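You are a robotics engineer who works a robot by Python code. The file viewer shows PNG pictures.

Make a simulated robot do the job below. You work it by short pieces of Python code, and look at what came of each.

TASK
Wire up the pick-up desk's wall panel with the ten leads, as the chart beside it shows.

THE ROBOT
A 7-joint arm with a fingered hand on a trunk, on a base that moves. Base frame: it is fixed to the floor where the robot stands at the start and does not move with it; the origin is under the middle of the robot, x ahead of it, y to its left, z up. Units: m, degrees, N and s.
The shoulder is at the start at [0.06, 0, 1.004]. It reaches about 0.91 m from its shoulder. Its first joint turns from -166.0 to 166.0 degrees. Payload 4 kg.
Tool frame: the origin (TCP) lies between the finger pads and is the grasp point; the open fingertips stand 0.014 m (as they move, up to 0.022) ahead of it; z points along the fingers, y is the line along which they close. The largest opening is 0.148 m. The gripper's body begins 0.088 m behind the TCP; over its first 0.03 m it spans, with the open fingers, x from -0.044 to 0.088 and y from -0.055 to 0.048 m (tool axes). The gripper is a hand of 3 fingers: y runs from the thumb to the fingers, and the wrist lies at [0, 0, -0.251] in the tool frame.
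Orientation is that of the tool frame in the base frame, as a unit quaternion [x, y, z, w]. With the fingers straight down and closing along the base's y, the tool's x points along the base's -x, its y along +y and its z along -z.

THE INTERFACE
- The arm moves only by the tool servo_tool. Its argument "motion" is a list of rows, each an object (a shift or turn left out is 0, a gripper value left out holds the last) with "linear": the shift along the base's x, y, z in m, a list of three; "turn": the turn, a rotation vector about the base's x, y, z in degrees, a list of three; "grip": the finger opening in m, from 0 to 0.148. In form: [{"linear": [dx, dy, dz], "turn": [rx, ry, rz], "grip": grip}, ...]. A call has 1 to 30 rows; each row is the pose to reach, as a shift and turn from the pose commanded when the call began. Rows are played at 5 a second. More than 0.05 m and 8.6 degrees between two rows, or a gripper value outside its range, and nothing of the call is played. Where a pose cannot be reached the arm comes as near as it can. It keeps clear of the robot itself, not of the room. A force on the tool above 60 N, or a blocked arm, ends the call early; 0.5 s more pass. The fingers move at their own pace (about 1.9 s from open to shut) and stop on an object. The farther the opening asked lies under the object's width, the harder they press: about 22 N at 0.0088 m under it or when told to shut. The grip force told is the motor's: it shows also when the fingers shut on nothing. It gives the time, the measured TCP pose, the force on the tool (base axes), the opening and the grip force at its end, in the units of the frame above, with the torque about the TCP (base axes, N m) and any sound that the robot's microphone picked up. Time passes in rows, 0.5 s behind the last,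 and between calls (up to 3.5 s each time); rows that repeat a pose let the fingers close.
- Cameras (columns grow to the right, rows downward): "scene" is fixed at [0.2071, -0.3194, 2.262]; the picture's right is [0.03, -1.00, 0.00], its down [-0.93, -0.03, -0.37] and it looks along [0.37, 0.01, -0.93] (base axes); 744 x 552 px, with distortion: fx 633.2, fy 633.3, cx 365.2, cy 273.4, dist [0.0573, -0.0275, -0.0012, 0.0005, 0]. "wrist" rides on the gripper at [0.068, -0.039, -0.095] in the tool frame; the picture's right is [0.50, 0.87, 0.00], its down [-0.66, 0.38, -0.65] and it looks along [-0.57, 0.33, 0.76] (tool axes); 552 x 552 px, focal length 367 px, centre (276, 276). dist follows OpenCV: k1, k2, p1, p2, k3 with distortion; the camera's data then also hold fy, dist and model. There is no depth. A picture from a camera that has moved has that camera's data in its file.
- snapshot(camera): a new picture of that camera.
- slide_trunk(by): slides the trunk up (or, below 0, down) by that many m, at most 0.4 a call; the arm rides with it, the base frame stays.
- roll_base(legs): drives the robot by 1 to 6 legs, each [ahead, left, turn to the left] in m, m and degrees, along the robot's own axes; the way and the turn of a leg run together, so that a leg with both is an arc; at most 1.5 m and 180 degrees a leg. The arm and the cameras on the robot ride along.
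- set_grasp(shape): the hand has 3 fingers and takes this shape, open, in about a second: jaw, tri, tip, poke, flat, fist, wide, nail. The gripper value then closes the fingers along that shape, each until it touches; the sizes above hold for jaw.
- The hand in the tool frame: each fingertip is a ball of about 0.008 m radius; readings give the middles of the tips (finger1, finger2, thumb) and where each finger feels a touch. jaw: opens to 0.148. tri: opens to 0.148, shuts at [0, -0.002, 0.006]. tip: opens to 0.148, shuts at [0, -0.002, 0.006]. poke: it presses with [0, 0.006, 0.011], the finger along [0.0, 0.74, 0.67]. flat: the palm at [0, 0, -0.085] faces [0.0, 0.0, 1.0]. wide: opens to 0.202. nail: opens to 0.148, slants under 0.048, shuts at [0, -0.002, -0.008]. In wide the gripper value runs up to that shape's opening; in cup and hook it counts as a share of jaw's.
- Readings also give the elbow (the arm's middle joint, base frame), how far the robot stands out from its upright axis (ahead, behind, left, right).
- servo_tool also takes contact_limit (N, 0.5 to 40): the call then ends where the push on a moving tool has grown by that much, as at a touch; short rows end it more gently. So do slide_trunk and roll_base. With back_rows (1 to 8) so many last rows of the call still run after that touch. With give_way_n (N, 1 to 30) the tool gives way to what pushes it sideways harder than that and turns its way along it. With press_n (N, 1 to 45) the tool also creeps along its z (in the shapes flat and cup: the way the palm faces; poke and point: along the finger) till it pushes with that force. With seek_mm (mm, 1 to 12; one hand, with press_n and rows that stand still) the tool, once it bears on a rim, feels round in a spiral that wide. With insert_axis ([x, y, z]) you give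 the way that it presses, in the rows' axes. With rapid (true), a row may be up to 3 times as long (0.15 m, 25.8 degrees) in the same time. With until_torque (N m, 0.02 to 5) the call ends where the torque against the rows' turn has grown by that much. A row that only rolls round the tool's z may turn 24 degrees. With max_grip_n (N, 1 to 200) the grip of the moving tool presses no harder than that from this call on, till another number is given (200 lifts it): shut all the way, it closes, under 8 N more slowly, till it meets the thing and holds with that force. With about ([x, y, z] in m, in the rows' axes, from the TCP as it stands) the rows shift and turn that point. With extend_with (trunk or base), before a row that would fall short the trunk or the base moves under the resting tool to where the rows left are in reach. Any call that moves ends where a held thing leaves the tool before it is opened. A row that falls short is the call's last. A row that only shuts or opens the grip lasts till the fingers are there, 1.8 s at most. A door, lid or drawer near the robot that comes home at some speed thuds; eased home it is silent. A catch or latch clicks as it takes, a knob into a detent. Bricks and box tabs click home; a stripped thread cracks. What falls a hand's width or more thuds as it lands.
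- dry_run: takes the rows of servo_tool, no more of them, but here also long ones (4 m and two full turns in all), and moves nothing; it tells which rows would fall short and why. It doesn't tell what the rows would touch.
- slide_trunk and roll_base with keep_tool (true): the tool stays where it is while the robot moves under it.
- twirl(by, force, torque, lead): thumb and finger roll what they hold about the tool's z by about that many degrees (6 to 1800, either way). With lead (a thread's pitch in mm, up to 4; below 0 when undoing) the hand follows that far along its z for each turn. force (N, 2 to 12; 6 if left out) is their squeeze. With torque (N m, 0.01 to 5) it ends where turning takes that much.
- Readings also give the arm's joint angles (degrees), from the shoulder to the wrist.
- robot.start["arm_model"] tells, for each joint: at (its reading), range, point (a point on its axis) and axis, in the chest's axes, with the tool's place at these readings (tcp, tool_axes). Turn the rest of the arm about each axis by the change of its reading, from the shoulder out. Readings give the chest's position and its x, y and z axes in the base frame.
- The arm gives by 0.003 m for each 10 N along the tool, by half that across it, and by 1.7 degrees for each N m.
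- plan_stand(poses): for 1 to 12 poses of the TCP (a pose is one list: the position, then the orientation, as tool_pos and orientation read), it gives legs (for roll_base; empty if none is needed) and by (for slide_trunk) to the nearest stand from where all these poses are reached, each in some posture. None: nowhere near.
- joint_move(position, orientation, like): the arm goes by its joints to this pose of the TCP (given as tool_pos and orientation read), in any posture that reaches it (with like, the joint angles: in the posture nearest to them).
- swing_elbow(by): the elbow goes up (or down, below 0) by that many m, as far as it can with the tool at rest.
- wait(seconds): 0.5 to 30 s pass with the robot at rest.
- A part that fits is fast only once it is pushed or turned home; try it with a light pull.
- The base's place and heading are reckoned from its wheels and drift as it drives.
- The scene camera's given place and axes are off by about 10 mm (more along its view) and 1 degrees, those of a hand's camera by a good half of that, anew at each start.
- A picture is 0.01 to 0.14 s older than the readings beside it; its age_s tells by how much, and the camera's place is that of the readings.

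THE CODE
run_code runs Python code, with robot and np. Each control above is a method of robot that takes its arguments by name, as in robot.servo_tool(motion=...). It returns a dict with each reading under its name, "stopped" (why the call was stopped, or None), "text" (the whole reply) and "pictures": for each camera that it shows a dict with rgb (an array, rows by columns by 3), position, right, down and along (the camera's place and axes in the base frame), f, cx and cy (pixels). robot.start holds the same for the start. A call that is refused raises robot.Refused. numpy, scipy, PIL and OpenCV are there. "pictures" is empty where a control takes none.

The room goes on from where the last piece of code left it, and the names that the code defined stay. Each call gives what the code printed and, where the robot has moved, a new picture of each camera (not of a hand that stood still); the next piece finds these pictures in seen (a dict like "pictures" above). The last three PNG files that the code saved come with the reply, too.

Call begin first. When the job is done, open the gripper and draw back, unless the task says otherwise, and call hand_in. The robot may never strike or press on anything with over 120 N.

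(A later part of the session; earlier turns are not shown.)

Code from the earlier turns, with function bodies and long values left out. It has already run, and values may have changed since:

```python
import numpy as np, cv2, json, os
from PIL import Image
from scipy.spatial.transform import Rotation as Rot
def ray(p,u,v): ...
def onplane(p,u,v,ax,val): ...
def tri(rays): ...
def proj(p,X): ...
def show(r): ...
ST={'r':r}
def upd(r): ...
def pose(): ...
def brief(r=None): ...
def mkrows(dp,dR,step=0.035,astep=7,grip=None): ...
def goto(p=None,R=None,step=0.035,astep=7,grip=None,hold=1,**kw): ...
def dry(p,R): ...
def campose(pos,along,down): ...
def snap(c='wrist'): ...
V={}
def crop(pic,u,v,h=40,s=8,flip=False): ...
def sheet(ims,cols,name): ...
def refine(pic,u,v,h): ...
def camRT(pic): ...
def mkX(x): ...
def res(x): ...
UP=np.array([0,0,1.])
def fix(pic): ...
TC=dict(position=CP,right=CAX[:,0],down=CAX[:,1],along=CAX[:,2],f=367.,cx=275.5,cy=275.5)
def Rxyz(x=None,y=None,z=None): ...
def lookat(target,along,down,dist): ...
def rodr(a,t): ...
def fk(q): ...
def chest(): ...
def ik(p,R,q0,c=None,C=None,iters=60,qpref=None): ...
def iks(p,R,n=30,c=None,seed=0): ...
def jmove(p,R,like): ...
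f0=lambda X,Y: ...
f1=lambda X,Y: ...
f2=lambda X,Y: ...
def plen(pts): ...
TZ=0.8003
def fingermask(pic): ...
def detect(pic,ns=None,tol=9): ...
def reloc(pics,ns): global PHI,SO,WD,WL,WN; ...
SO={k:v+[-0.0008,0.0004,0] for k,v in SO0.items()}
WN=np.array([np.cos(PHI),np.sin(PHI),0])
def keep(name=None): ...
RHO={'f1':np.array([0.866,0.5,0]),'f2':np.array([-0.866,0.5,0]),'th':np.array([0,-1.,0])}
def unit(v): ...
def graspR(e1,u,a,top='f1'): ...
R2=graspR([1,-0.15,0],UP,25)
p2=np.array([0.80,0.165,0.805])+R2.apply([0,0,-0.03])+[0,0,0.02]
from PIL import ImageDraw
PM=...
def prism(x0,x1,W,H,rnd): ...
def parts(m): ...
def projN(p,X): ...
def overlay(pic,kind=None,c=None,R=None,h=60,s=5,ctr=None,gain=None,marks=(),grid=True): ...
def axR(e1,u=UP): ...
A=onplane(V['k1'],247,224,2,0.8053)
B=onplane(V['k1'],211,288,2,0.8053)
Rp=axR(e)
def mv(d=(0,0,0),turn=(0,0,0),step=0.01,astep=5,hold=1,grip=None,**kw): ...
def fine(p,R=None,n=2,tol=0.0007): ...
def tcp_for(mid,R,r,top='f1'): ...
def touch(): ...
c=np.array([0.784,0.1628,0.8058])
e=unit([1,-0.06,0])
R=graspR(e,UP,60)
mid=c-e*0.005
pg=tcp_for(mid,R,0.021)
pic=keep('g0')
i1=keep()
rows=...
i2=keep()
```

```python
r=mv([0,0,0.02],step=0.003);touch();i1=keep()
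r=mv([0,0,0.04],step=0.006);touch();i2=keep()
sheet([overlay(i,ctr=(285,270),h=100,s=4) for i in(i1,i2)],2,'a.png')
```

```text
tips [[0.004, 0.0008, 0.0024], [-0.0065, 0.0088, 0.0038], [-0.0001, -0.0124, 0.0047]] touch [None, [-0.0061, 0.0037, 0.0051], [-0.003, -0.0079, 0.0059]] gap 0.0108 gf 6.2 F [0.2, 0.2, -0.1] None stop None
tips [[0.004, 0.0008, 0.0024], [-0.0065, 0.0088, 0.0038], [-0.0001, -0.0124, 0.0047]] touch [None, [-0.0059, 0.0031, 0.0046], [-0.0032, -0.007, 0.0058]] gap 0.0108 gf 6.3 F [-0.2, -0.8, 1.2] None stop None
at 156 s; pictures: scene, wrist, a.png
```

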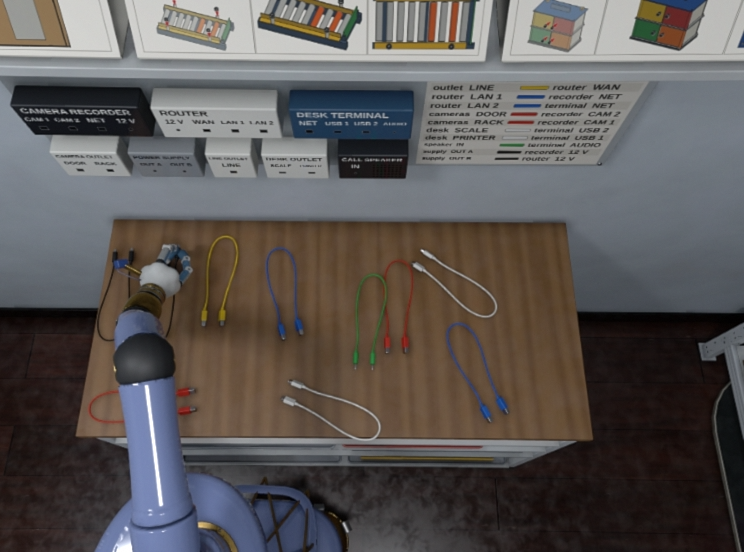

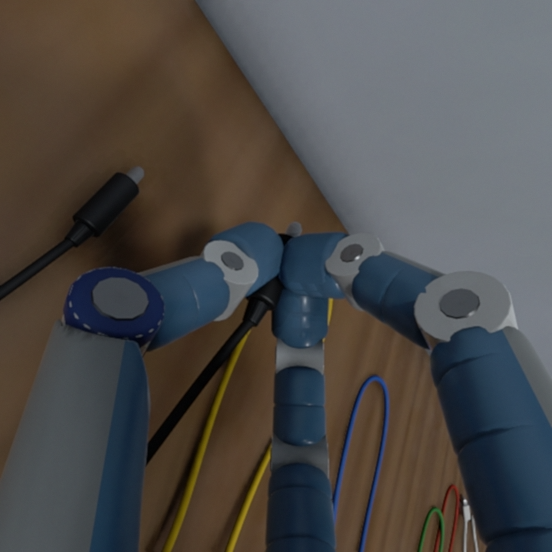

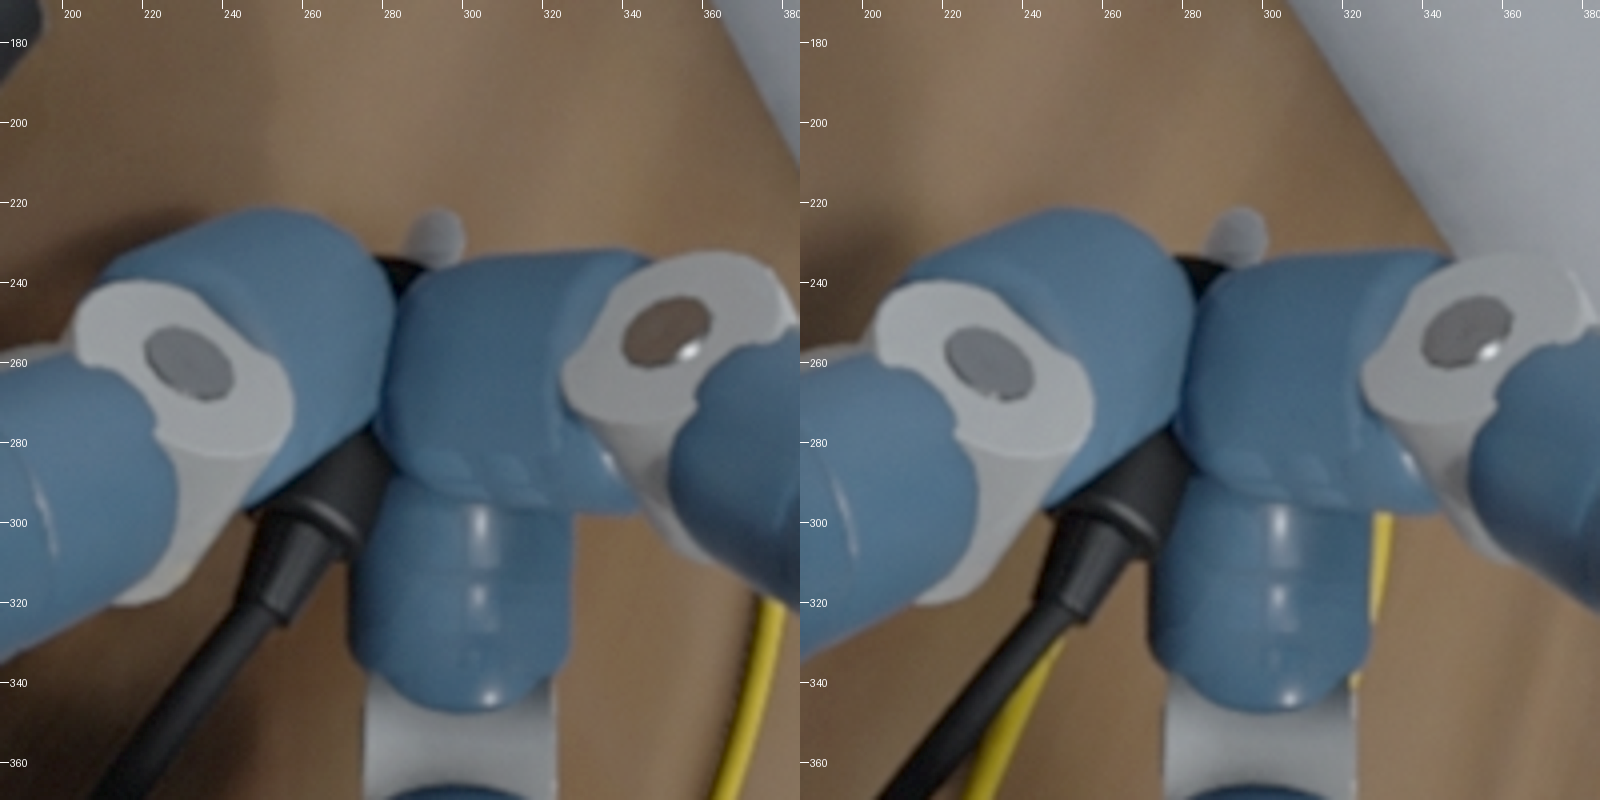

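```python
def plane_hit(pic,u,v,n,d):
    o,dd=ray(pic,u,v);return o+dd*(d-o@n)/(dd@n)
Rg=Rot.from_quat([0.843,0.198,0.479,0.146]);n_t=Rg.inv().apply(UP);d_t=0.8058-0.8183
A=plane_hit(TC,294,229,n_t,d_t);B=plane_hit(TC,251,319,n_t,d_t);print(A,B,np.linalg.norm(A-B),Rg.apply(unit(A-B)))
e_t=unit(A-B);tip_t=A+e_t*0.00275
H=dict(kind='dc',c=tip_t-e_t*0.0225,R=axR(e_t,n_t))
overlay(dict(TC,rgb=ST['pic']['rgb']),'dc',H['c'],H['R'],h=80,s=5).save('a.png')
def tip_t(): m=PM[H['kind']];return H['c']+H['R'].apply([m['L']/2+m['Ln'],0,0])
def sockpose(n,roll=0,off=0.0):
    Rs=Rot.from_rotvec(WN*np.radians(roll))*axR(WN,UP)
    R=Rs*H['R'].inv();return SO[n]-WN*off-R.apply(tip_t()),R
p,R=sockpose('ro12',0,0.02);print(p,dry(p,R))
goto([0.76,0.14,1.1],None,step=0.02);goto(p-WN*0.04,R,step=0.02);goto(p,R,step=0.01);brief();touch()
pic=keep();overlay(pic,'dc',pic['tp']+pic['tR'].apply(H['c']),pic['tR']*H['R'],h=100,s=4,ctr=(290,230),marks=[SO['ro12']]).save('b.png')
```

```text
[0.002  0.0009 0.0289] [-0.0169 -0.0061 -0.0057] 0.03998492877463425 [0.9998 0.0222 0.    ]
[0.8044 0.0583 1.2924] every row is in reach
fingertips at the last pose, as now bent (base frame): [[0.809, 0.059, 1.296], [0.808, 0.047, 1.29], [0.807, 0.068, 1.286]]
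STOPPED stopped in row 9: the held thing left the tool; the commanded pose is now the measured one
goto err 0.0695 0.2
stop None pos [0.8051, 0.059, 1.292] q [0.841, 0.206, 0.479, 0.142] F [0.2, 0.8, -0.4] gap 0.0 gf 13.7 J [11.6, 24.1, 29.9, 78.9, 126.9, -28.1, -71.7]
tips [[0.0049, 0.0039, 0.0063], [-0.0057, 0.0044, 0.0064], [0.0001, -0.005, 0.0065]] touch None gap 0.0 gf 13.7 F [0.2, 0.8, -0.4] None stop None
at 163 s; pictures: scene, wrist, a.png, b.png
```

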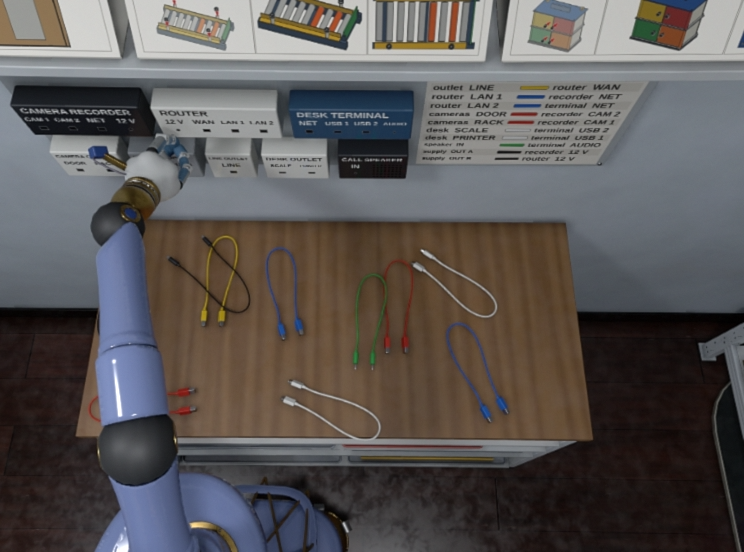

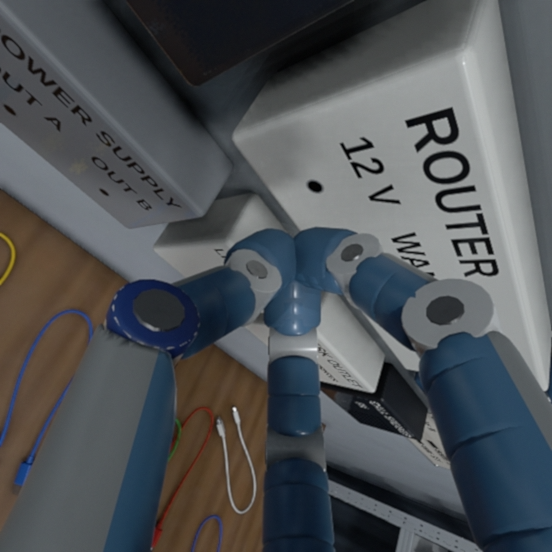

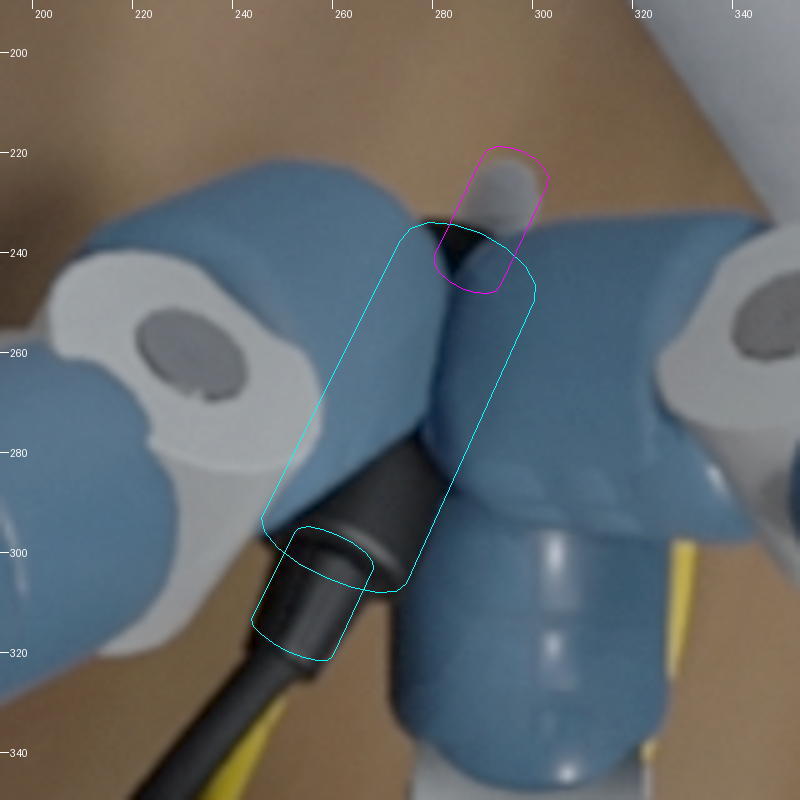

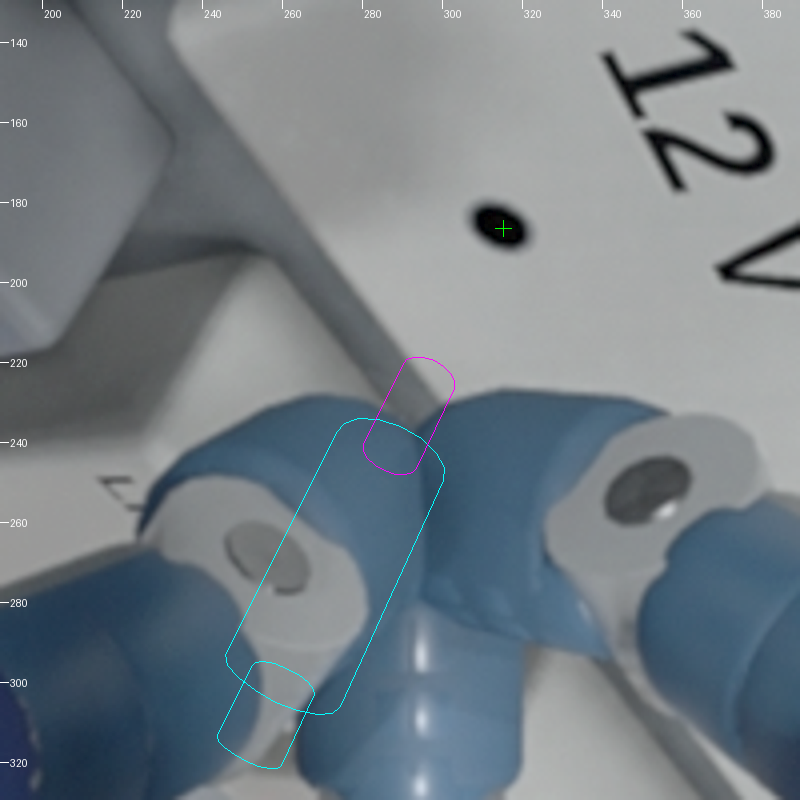

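```python
LOG=['black lead slipped from the pinch at about 0.4 m above the desk and fell back on the desk (t=160)']
def goto(p=None,R=None,step=0.035,astep=7,grip=None,hold=1,soft=False,**kw):
    p0,R0=pose();pt=p0 if p is None else np.array(p,float); Rt=R0 if R is None else R
    for it in range(8):
        p0,R0=pose()
        rows=mkrows(pt-p0,Rt*R0.inv(),step,astep,grip)
        full=len(rows)+hold<=30
        rows=(rows+[rows[-1]]*hold) if full else rows[:min(29,len(rows))]
        r=upd(robot.servo_tool(motion=rows,**kw))
        if r['stopped']:
            if soft: print('STOPPED',r['stopped']);return r
            brief();raise RuntimeError('STOPPED '+r['stopped'])
        if full: break
    p0,R0=pose()
    e=np.linalg.norm(p0-pt);ea=np.degrees((Rt*R0.inv()).magnitude())
    if e>0.006 or ea>1.5:
        print('goto err',round(e,4),round(ea,1),r['joint angles'])
        if not soft and (e>0.015 or ea>4): raise RuntimeError('fell short')
    return r
goto(pose()[0]-WN*0.08,None,grip=0.075)
R=graspR([1,0,0],UP,55)
p=np.array([0.785,0.335,0.805])+R.apply([0,0,-0.03])+[0,0,0.035]
goto(p+[-0.04,-0.03,0.1],R);brief();print(dry(p,R));goto(p,R);brief();keep('a')
R2=graspR([1,0.3,0],UP,40);p2=np.array([0.785,0.335,0.805])+R2.apply([0,0,-0.03])+[0,0,0.03];print(dry(p2,R2))
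```

```text
stop None pos [0.7219, 0.3046, 0.958] q [0.856, 0.231, 0.447, 0.119] F [-0.9, -0.9, 0.4] gap 0.0746 gf 0.0 J [-22.2, 52.7, 22.3, 91.0, 66.9, -43.5, 5.9]
every row is in reach
fingertips at the last pose, as now bent (base frame): [[0.792, 0.335, 0.892], [0.752, 0.295, 0.835], [0.752, 0.374, 0.836]]
stop None pos [0.7617, 0.3341, 0.8564] q [0.857, 0.229, 0.446, 0.12] F [0.5, 1.1, -0.1] gap 0.0746 gf 0.0 J [-26.3, 71.5, 19.8, 70.6, 65.2, -42.0, 4.2]
every row is in reach
fingertips at the last pose, as now bent (base frame): [[0.803, 0.341, 0.884], [0.763, 0.288, 0.84], [0.741, 0.364, 0.84]]
at 171 s; pictures: scene, wrist
```

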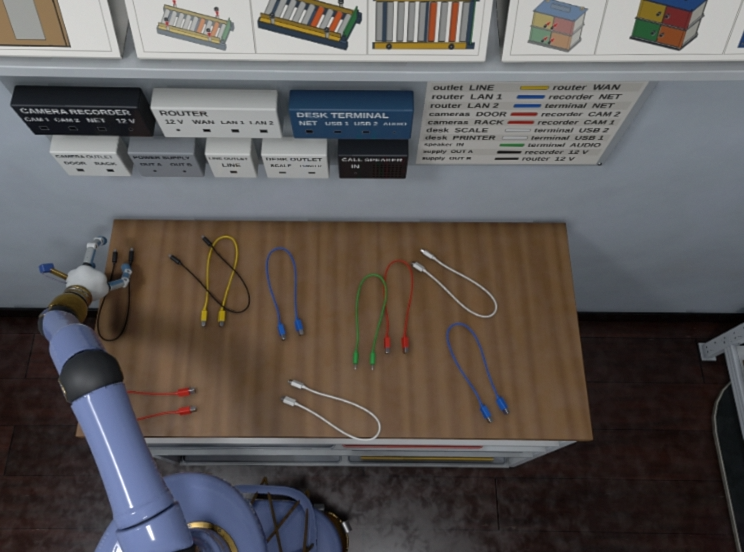

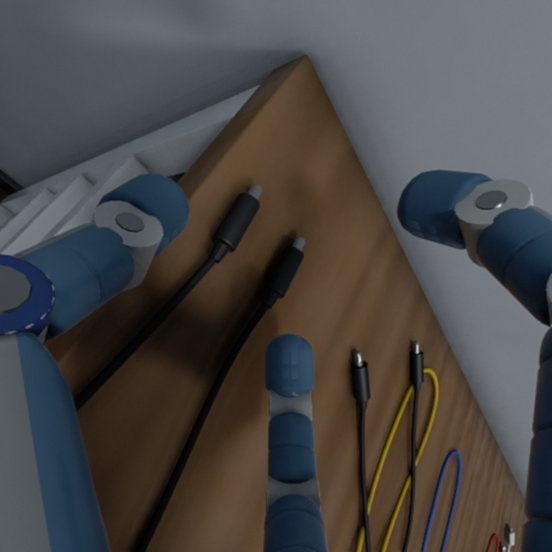

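```python
a=V['a']
for uv in [(306,55),(186,196),(50,372)]: print(onplane(a,*uv,2,TZ))
A=onplane(a,255.5,190,2,0.8058);B=onplane(a,215,259,2,0.8058);print(A,B,np.linalg.norm(A-B))
e=unit(A-B);c=(A+e*0.00275-e*0.0225+B+e*0.0195)/2
im=overlay(a,'dc',c,axR(e))
def pinch_prep(c,e,a=60,back=0.005,g=0.026,top='f1',u=UP):
    R=graspR(e,u,a,top);mid=c-e*back;mid[2]=TZ+0.0085
    pg=tcp_for(mid,R,g/2+0.008,top)
    goto(pg+[0,0,0.03],R,grip=g);fine(pg+[0,0,0.012],R);return pg,R
def pinch(force=14):
    r=mv([0,0,-0.017],step=0.0015,contact_limit=1.5);touch();i1=keep()
    rows=[{'linear':[0,0,-0.0008*i],'grip':g} for i,g in enumerate([0.022,0.018,0.014],1)]+[{'linear':[0,0,-0.0024],'grip':0.0}]*4
    r=upd(robot.servo_tool(motion=rows,max_grip_n=force));touch();return i1,keep()
pg,R=pinch_prep(c,e)
i1,i2=pinch()
sheet([im]+[overlay(i,'dc',c,axR(e),h=75,s=4) for i in(i1,i2)],3,'a.png')
```

```text
[0.8941 0.3623 0.8003]
[0.7815 0.3598 0.8003]
[0.6998 0.3544 0.8003]
[0.8092 0.3389 0.8058] [0.7697 0.3338 0.8058] 0.03984602666415934
tips [[0.0179, 0.0112, 0.0057], [-0.0177, 0.0107, 0.0055], [0.0008, -0.0212, 0.0058]] touch [None, None, [-0.005, -0.0229, 0.015]] gap 0.0247 gf 0.1 F [-0.2, -0.9, 1.2] None stop stopped in row 10: the force on the tool changed by as much as was asked; the commanded pose now lies on the row's line, as far along as the tool got
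tips [[0.0025, 0.0002, -0.0002], [-0.0071, 0.0067, 0.0031], [0.0001, -0.0114, 0.0039]] touch [None, [-0.0067, 0.0018, 0.0061], [-0.0024, -0.0064, 0.0054]] gap 0.0146 gf 13.4 F [-0.3, 1.2, 1.1] [-0.16, 0.0, -0.17] stop None
at 178 s; pictures: scene, wrist, a.png
```

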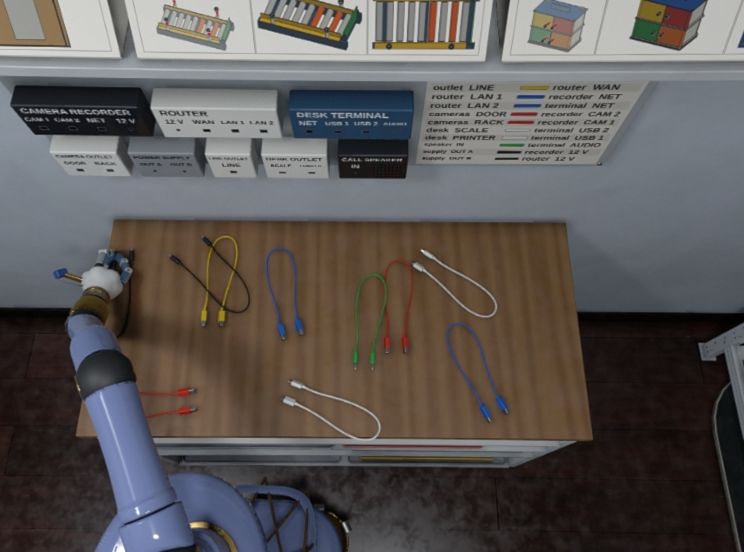

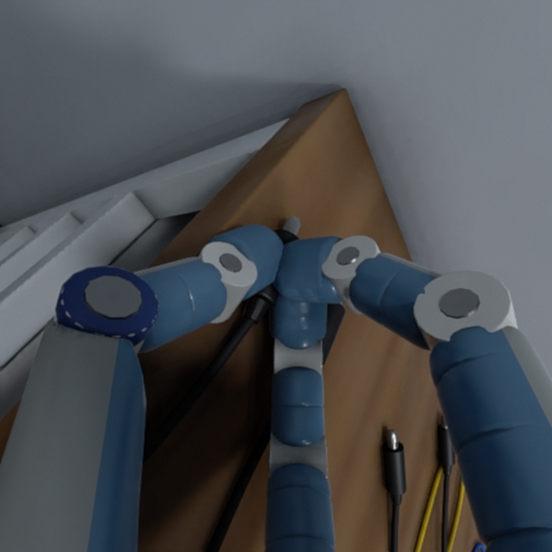

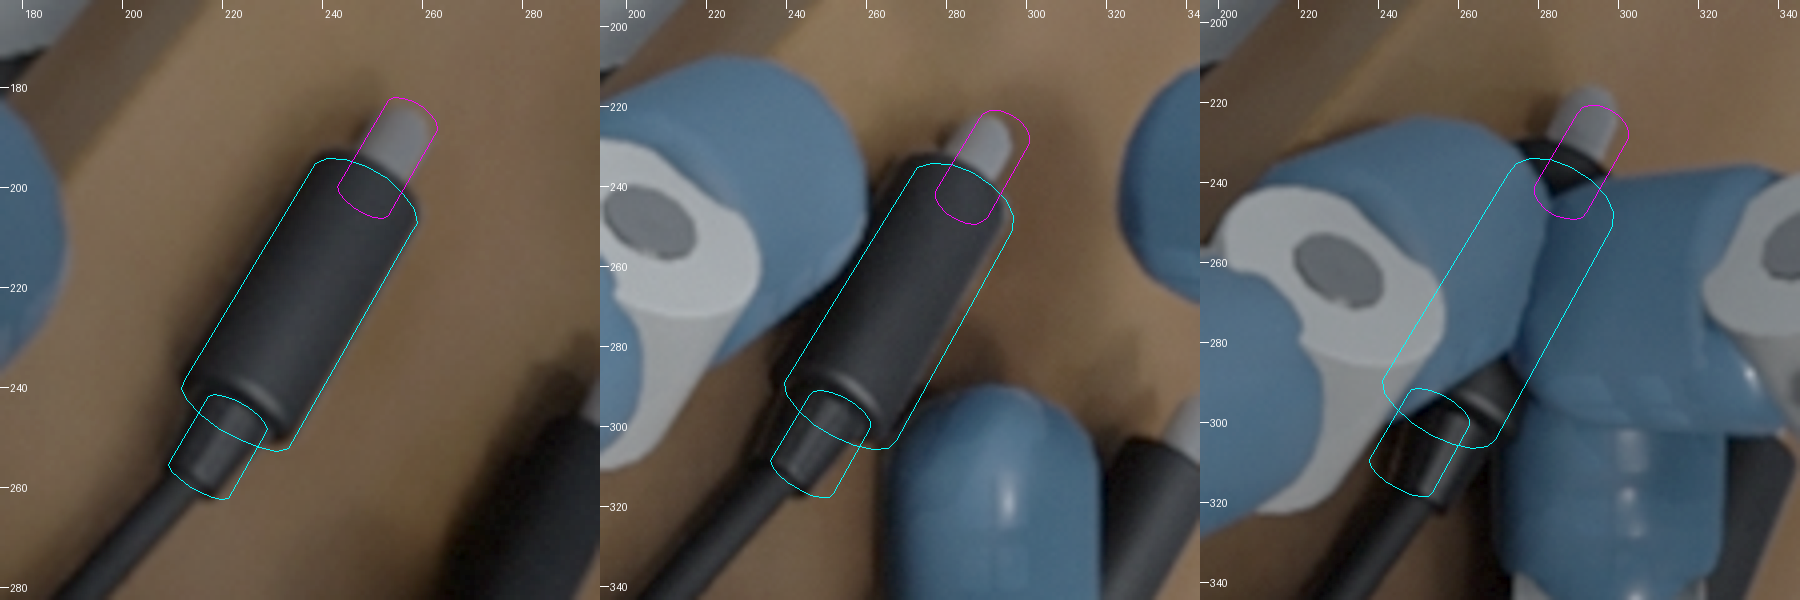

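```python
PM['dc'].update(W=0.010,H=0.010)
mv([0,0,0.012],step=0.004)
R=graspR([np.cos(1.05),np.sin(1.05),0],UP,60)
p=np.array([0.745,0.395,0.826]);print(dry(p,R))
goto(p,R,step=0.015,astep=6);touch();brief()
mv([0,0,-0.008]);touch();pic=keep()
overlay(pic,ctr=(285,270),h=100,s=4).save('a.png')
```

```text
every row is in reach
fingertips at the last pose, as now bent (base frame): [[0.743, 0.397, 0.828], [0.753, 0.392, 0.821], [0.735, 0.401, 0.818]]
stop stopped in row 3: the held thing left the tool; the commanded pose is now the measured one pos [0.7782, 0.3436, 0.83] q [0.803, 0.328, 0.494, 0.065] F [-0.8, -0.4, 0.3] gap 0.0 gf 6.0 J [-22.6, 75.4, 17.6, 71.5, 35.1, -34.5, 21.2]
Traceback (most recent call last):
  File "code31", line 6, in <module>
    goto(p,R,step=0.015,astep=6);touch();brief()
    ~~~~^^^^^^^^^^^^^^^^^^^^^^^^
  File "code29", line 13, in goto
    brief();raise RuntimeError('STOPPED '+r['stopped'])
            ^^^^^^^^^^^^^^^^^^^^^^^^^^^^^^^^^^^^^^^^^^^
RuntimeError: STOPPED stopped in row 3: the held thing left the tool; the commanded pose is now the measured one
at 181 s; pictures: scene, wrist
```

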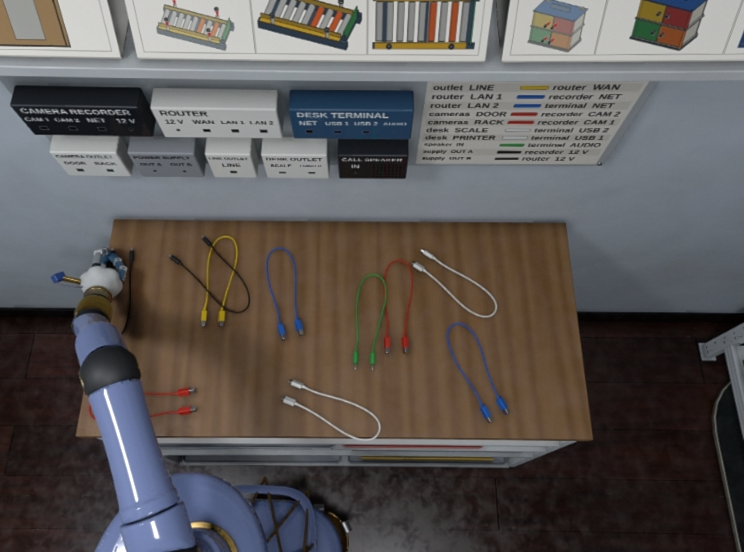

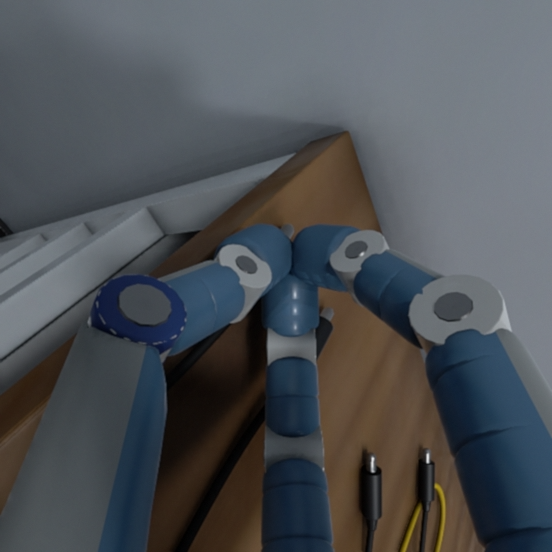

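```python
LOG.append('second black plug slipped from pinch, 1 cm above desk')
R=graspR([1,0.2,0],UP,55)
p=np.array([0.785,0.345,0.805])+R.apply([0,0,-0.03])+[0,0,0.035]
mv([0,0,0.02]);goto(p,R,grip=0.075);a=keep('a')
overlay(a,ctr=(250,240),h=80,s=5).save('a.png')
```

```text
at 182 s; pictures: scene, wrist, a.png
```

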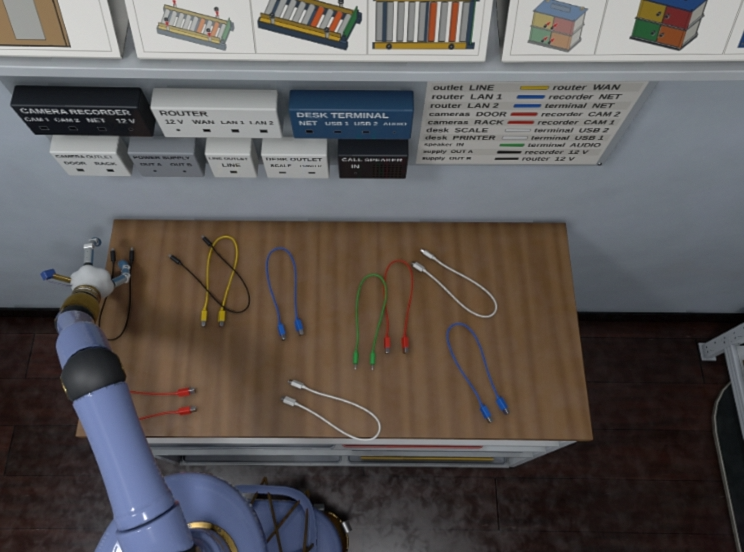

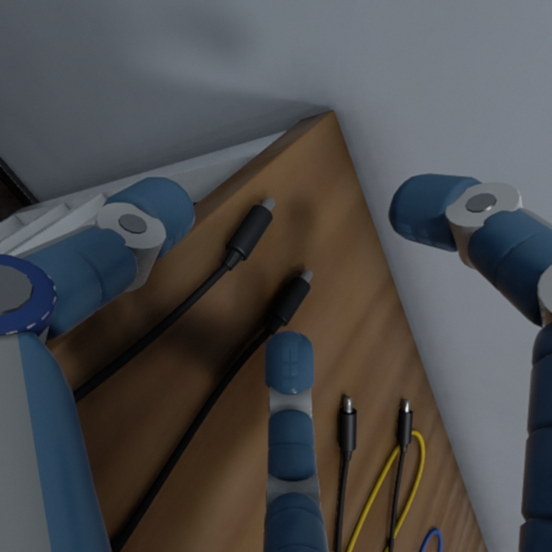

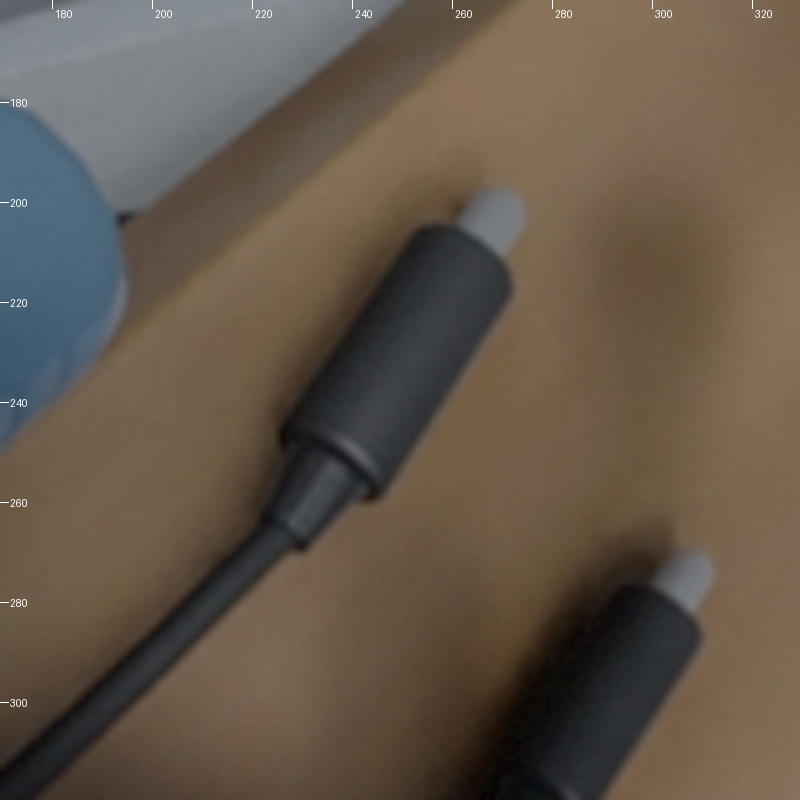

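```python
def dc_from(a,tip,boot,z=0.8053):
    A=onplane(a,*tip,2,z);B=onplane(a,*boot,2,z);print('len',np.linalg.norm(A-B))
    e=unit(A-B);return (A-e*0.01975+B+e*0.0195)/2,e
c,e=dc_from(a,(268.5,202.5),(226,265.5));print(c,e)
pg,R=pinch_prep(c,e,a=50,back=0.002)
def pinch(force=3,gend=0.0):
    r=mv([0,0,-0.017],step=0.0015,contact_limit=1.5);touch();i1=keep()
    rows=[{'linear':[0,0,-0.001*i],'grip':g} for i,g in enumerate([0.022,0.018,0.014],1)]+[{'linear':[0,0,-0.003],'grip':gend}]*4
    r=upd(robot.servo_tool(motion=rows,max_grip_n=force));touch();return i1,keep()
i1,i2=pinch(3,0.006)
sheet([overlay(i,'dc',c,axR(e),h=75,s=4) for i in(i1,i2)],2,'a.png')
```

```text
len 0.04004799673496305
[0.7911 0.3422 0.8053] [0.9698 0.2439 0.    ]
tips [[0.0182, 0.0095, 0.0055], [-0.0177, 0.0099, 0.0068], [0.0002, -0.0203, 0.0067]] touch None gap 0.0258 gf 0.1 F [0.2, -0.5, 0.3] None stop stopped in row 10: the force on the tool changed by as much as was asked; the commanded pose now lies on the row's line, as far along as the tool got
tips [[0.0074, 0.0046, 0.0039], [-0.0101, 0.0079, 0.0059], [-0.0005, -0.0123, 0.0059]] touch [None, [-0.0097, 0.0013, 0.0069], [-0.0037, -0.0079, 0.0065]] gap 0.0106 gf 2.3 F [0.2, 0.7, 0.0] [0.25, 0.03, 0.21] stop None
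at 189 s; pictures: scene, wrist, a.png
```

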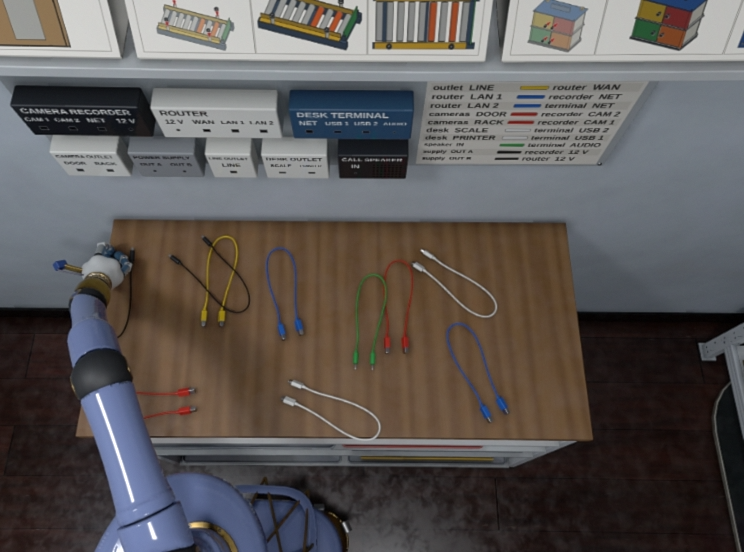

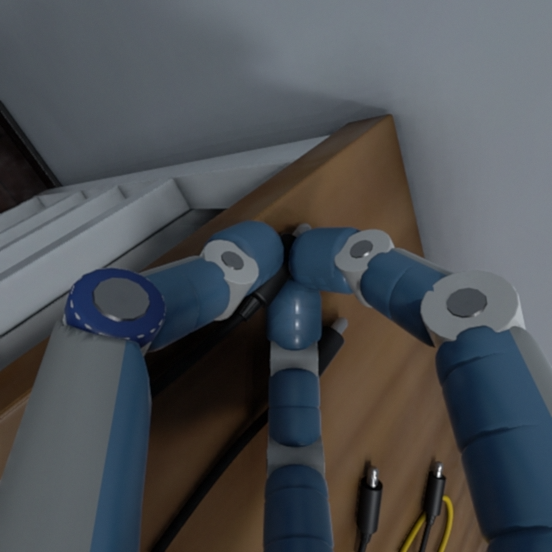

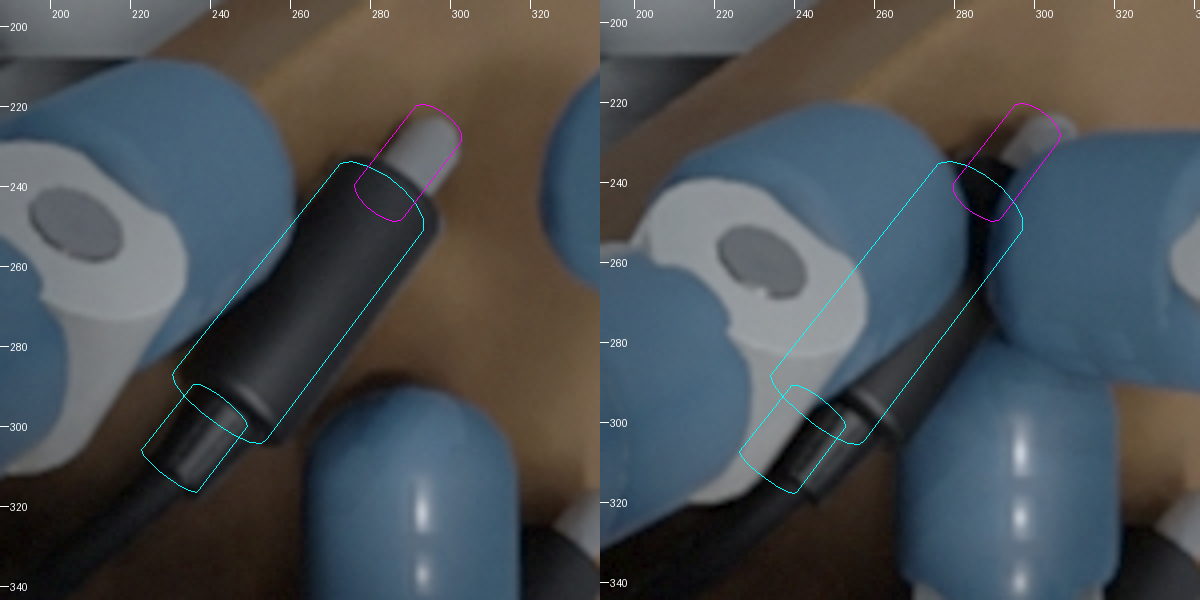

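```python
mv([0,0,0.010],step=0.005,hold=0)
R=graspR([np.cos(1.05),np.sin(1.05),0],UP,50)
p=np.array([0.745,0.397,0.826])
goto(p,R,step=0.02,astep=7,hold=0);touch();brief()
mv([0,0,-0.008]);touch();pic=keep()
overlay(pic,ctr=(285,270),h=100,s=4).save('a.png')
```

```text
tips [[0.0074, 0.0046, 0.0039], [-0.0119, 0.0066, 0.0058], [-0.0004, -0.0134, 0.005]] touch [None, [-0.0098, 0.0005, 0.0075], [-0.0049, -0.0081, 0.0072]] gap 0.0108 gf 2.2 F [0.6, -0.4, 0.2] None stop None
stop None pos [0.7467, 0.3959, 0.825] q [0.64, 0.641, 0.41, -0.111] F [0.6, -0.4, 0.2] gap 0.0108 gf 2.2 J [-5.1, 82.9, 40.2, 59.1, 11.8, 10.1, -11.3]
tips [[0.0074, 0.0046, 0.0039], [-0.0119, 0.0066, 0.0058], [-0.0004, -0.0134, 0.005]] touch [None, [-0.0092, 0.001, 0.0076], [-0.0035, -0.0087, 0.0055]] gap 0.0108 gf 3.5 F [-0.6, 0.4, 0.5] None stop None
at 192 s; pictures: scene, wrist, a.png
```

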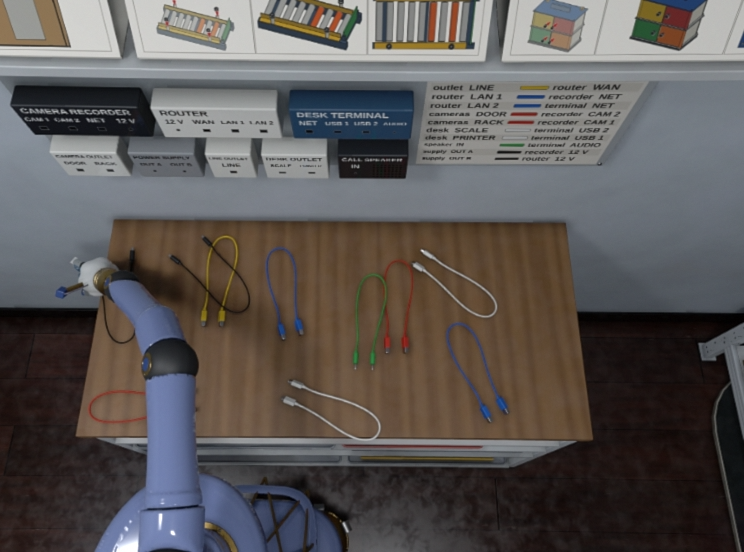

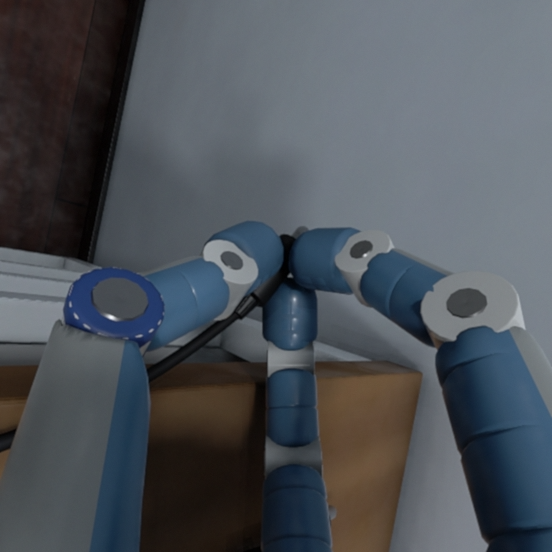

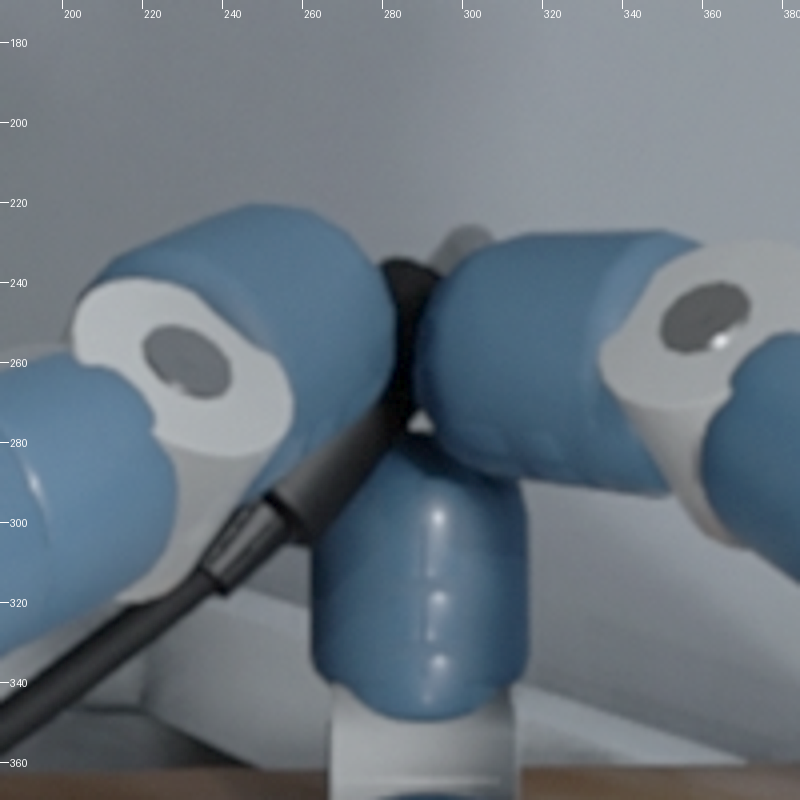

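```python
mv(grip=0.035,hold=2);i0=keep()
mv([0,0,0.035],grip=0.07,hold=3);a=keep('a')
R2=graspR([1,0.6,0],UP,35);p2=np.array([0.75,0.39,0.80])+R2.apply([0,0,-0.03])+[0,0,0.025];print(dry(p2,R2))
goto(p2,R2,hold=2);b=keep('b')
sheet([overlay(i,ctr=(260,270),h=100,s=3) for i in(i0,a,b)],3,'a.png')
```

```text
every row is in reach
fingertips at the last pose, as now bent (base frame): [[0.767, 0.401, 0.869], [0.741, 0.342, 0.832], [0.703, 0.406, 0.832]]
at 197 s; pictures: scene, wrist, a.png
```

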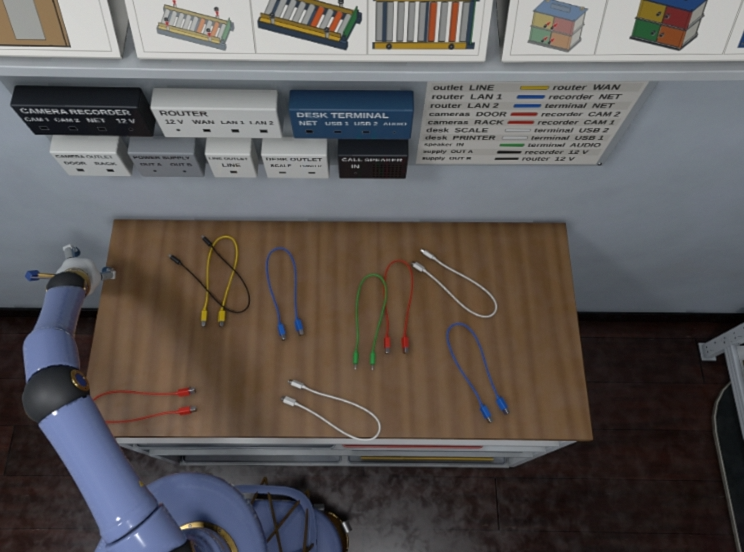

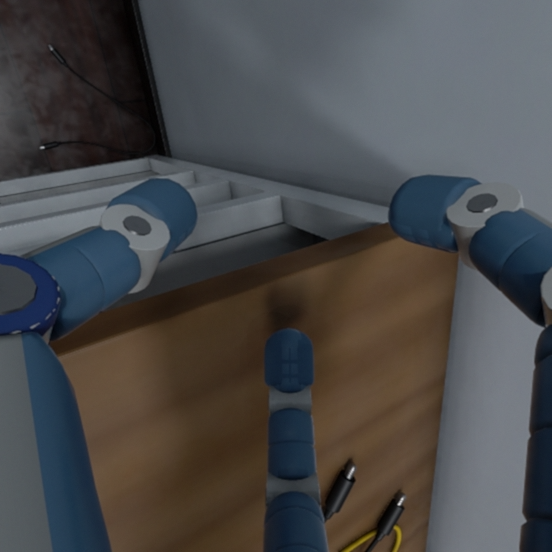

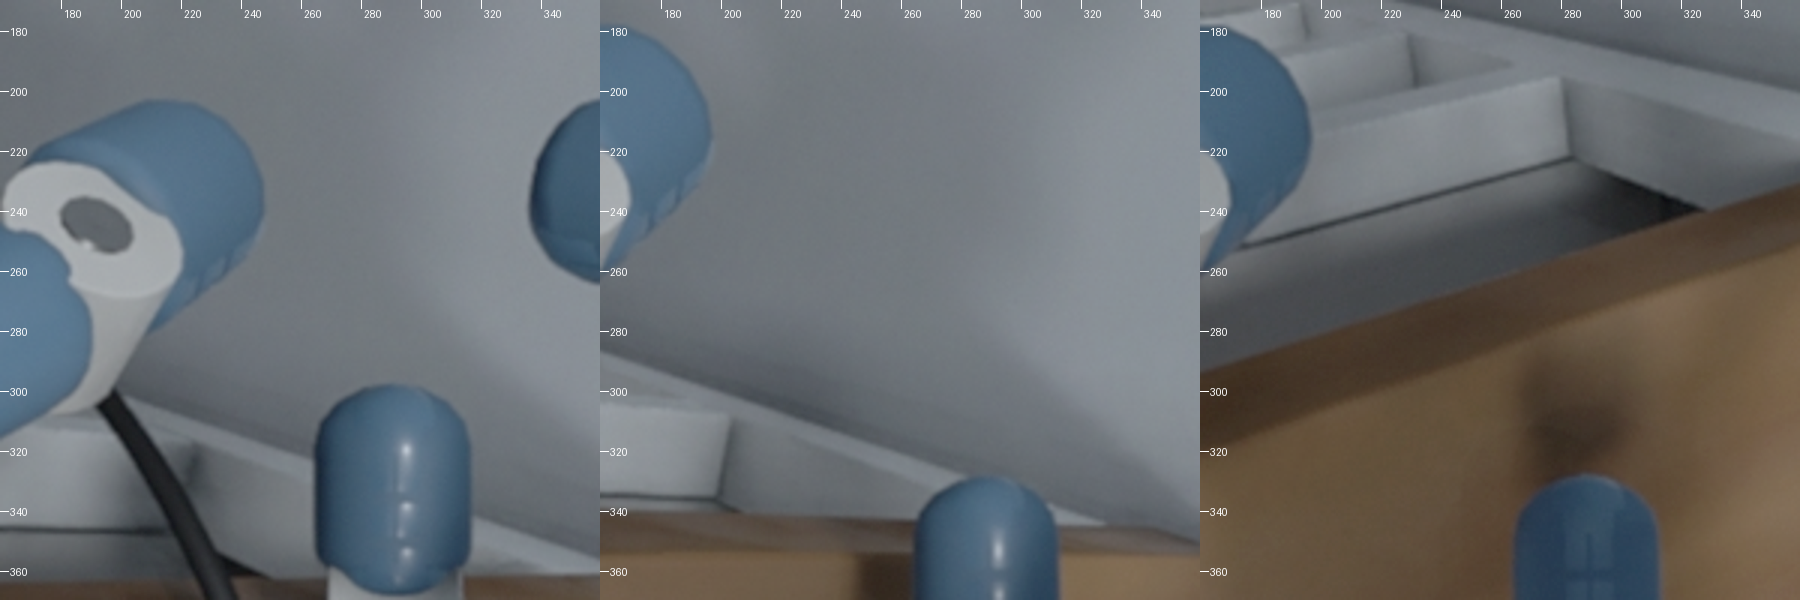

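```python
LOG.append('black lead slid off the left desk edge and fell on the floor when I released it overhanging (t=195); must be fetched')
b=V['b'];print('floor',onplane(b,55,52,2,0.005),onplane(b,48,146,2,0.005),onplane(b,150,120,2,0.005))
c,e=dc_from(b,(351,463),(329,516));print(c,e)
mv([0,0,0.05])
R=graspR(e,UP,50);p=c+R.apply([0,0,-0.03])+[0,0,0.035]
goto(p+[0,0,0.03],R,grip=0.08);goto(p,R);a=keep('a');brief()
overlay(a,'dc',c,axR(e),h=70,s=6).save('a.png')
```

```text
floor [0.7278 0.5701 0.005 ] [0.6677 0.4011 0.005 ] [0.8845 0.4359 0.005 ]
len 0.044803039571657474
[0.79   0.1874 0.8053] [0.4343 0.9007 0.    ]
stop None pos [0.7796, 0.1693, 0.8583] q [0.616, 0.664, 0.404, -0.127] F [-0.9, -0.4, 0.3] gap 0.0795 gf 0.1 J [20.6, 78.6, 42.6, 63.9, 14.8, 30.4, -31.2]
at 201 s; pictures: scene, wrist, a.png
```

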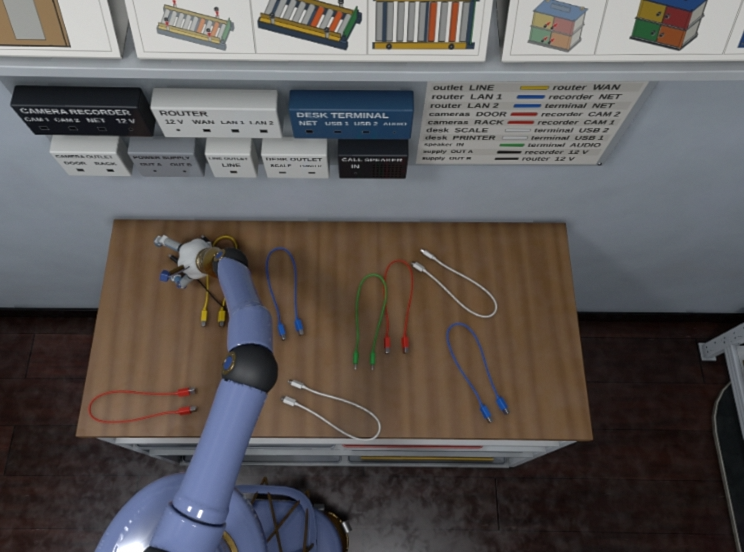

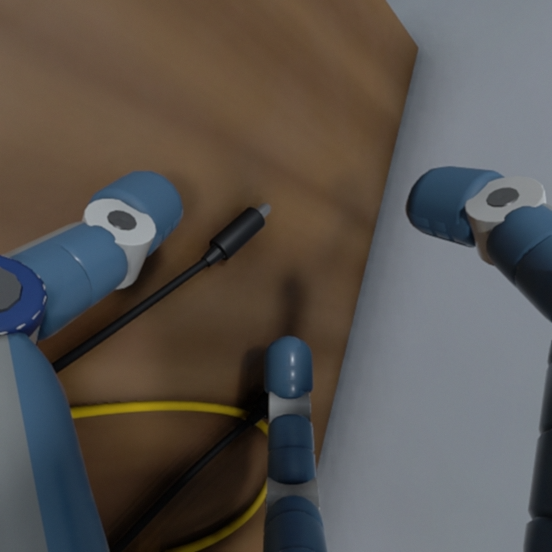

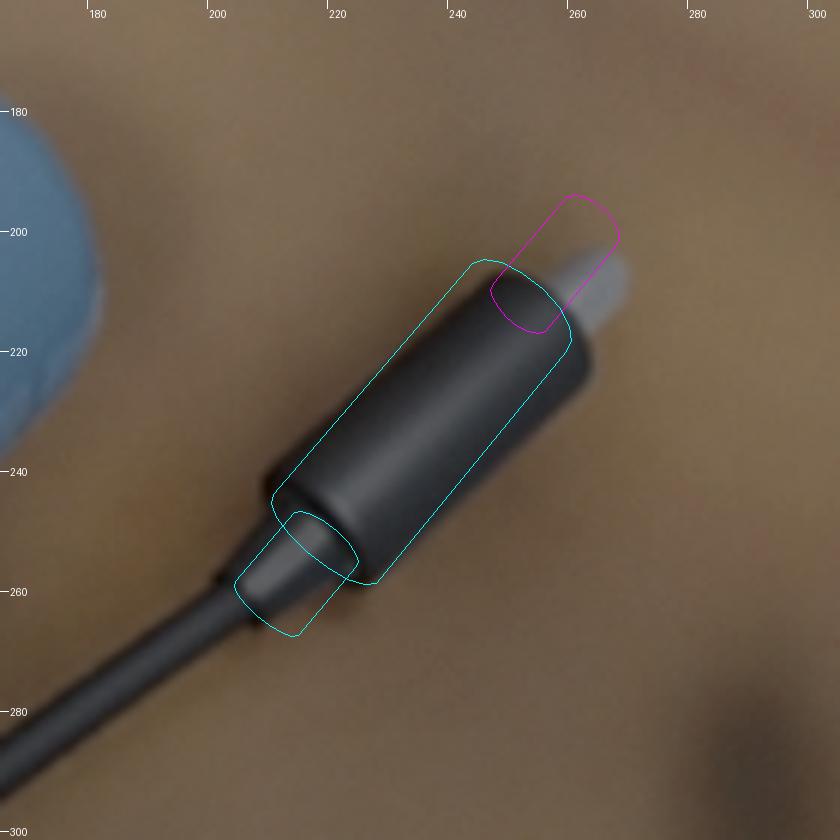

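```python
PM['dc'].update(W=0.011,H=0.011)
c,e=dc_from(a,(264.5,208),(205.5,261),0.8058);print(c,e)
pg,R=pinch_prep(c,e,a=55,back=0.004)
i1,i2=pinch(3,0.007)
mv([0,0,0.008],step=0.004);ims=[i2]
for k in range(3):
    upd(robot.wait(seconds=6));touch();ims.append(keep())
sheet([overlay(i,ctr=(275,270),h=60,s=4) for i in ims],4,'a.png')
```

```text
len 0.04032683623082607
[0.7899 0.1866 0.8058] [0.5582 0.8297 0.    ]
tips [[0.0188, 0.0112, 0.006], [-0.0179, 0.0102, 0.0068], [0.0005, -0.0207, 0.0056]] touch [None, None, [-0.0049, -0.0232, 0.0149]] gap 0.0258 gf 0.1 F [0.2, 0.0, 0.7] None stop stopped in row 11: the force on the tool changed by as much as was asked; the commanded pose now lies on the row's line, as far along as the tool got
tips [[0.0098, 0.0068, 0.0041], [-0.0115, 0.0072, 0.0053], [-0.0004, -0.0151, 0.0043]] touch [None, [-0.0089, -0.0003, 0.0059], [-0.0041, -0.0097, 0.0054]] gap 0.0159 gf 3.0 F [0.1, -0.2, -0.5] [-0.09, -0.15, 0.14] stop None
tips [[0.0098, 0.0068, 0.0041], [-0.0108, 0.0061, 0.0051], [-0.0004, -0.0151, 0.0043]] touch [None, [-0.0086, -0.0001, 0.0056], [-0.0036, -0.0095, 0.0055]] gap 0.0161 gf 3.3 F [0.2, 0.5, -0.5] [0.02, -0.01, -0.02] stop None
tips [[0.0098, 0.0068, 0.0041], [-0.0114, 0.006, 0.0058], [-0.0004, -0.0151, 0.0043]] touch [None, [-0.0103, 0.0005, 0.0066], [-0.0043, -0.01, 0.0069]] gap 0.0151 gf 2.5 F [0.3, 0.3, 1.5] [0.03, -0.03, -0.05] stop None
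tips [[0.009, 0.0049, 0.0035], [-0.0097, 0.0058, 0.0043], [0.0, -0.0146, 0.0052]] touch [None, [-0.009, -0.0001, 0.0073], [-0.0044, -0.01, 0.007]] gap 0.013 gf 3.5 F [0.2, 0.3, 0.7] [-0.1, -0.09, -0.1] stop None
at 227 s; pictures: scene, wrist, a.png
```

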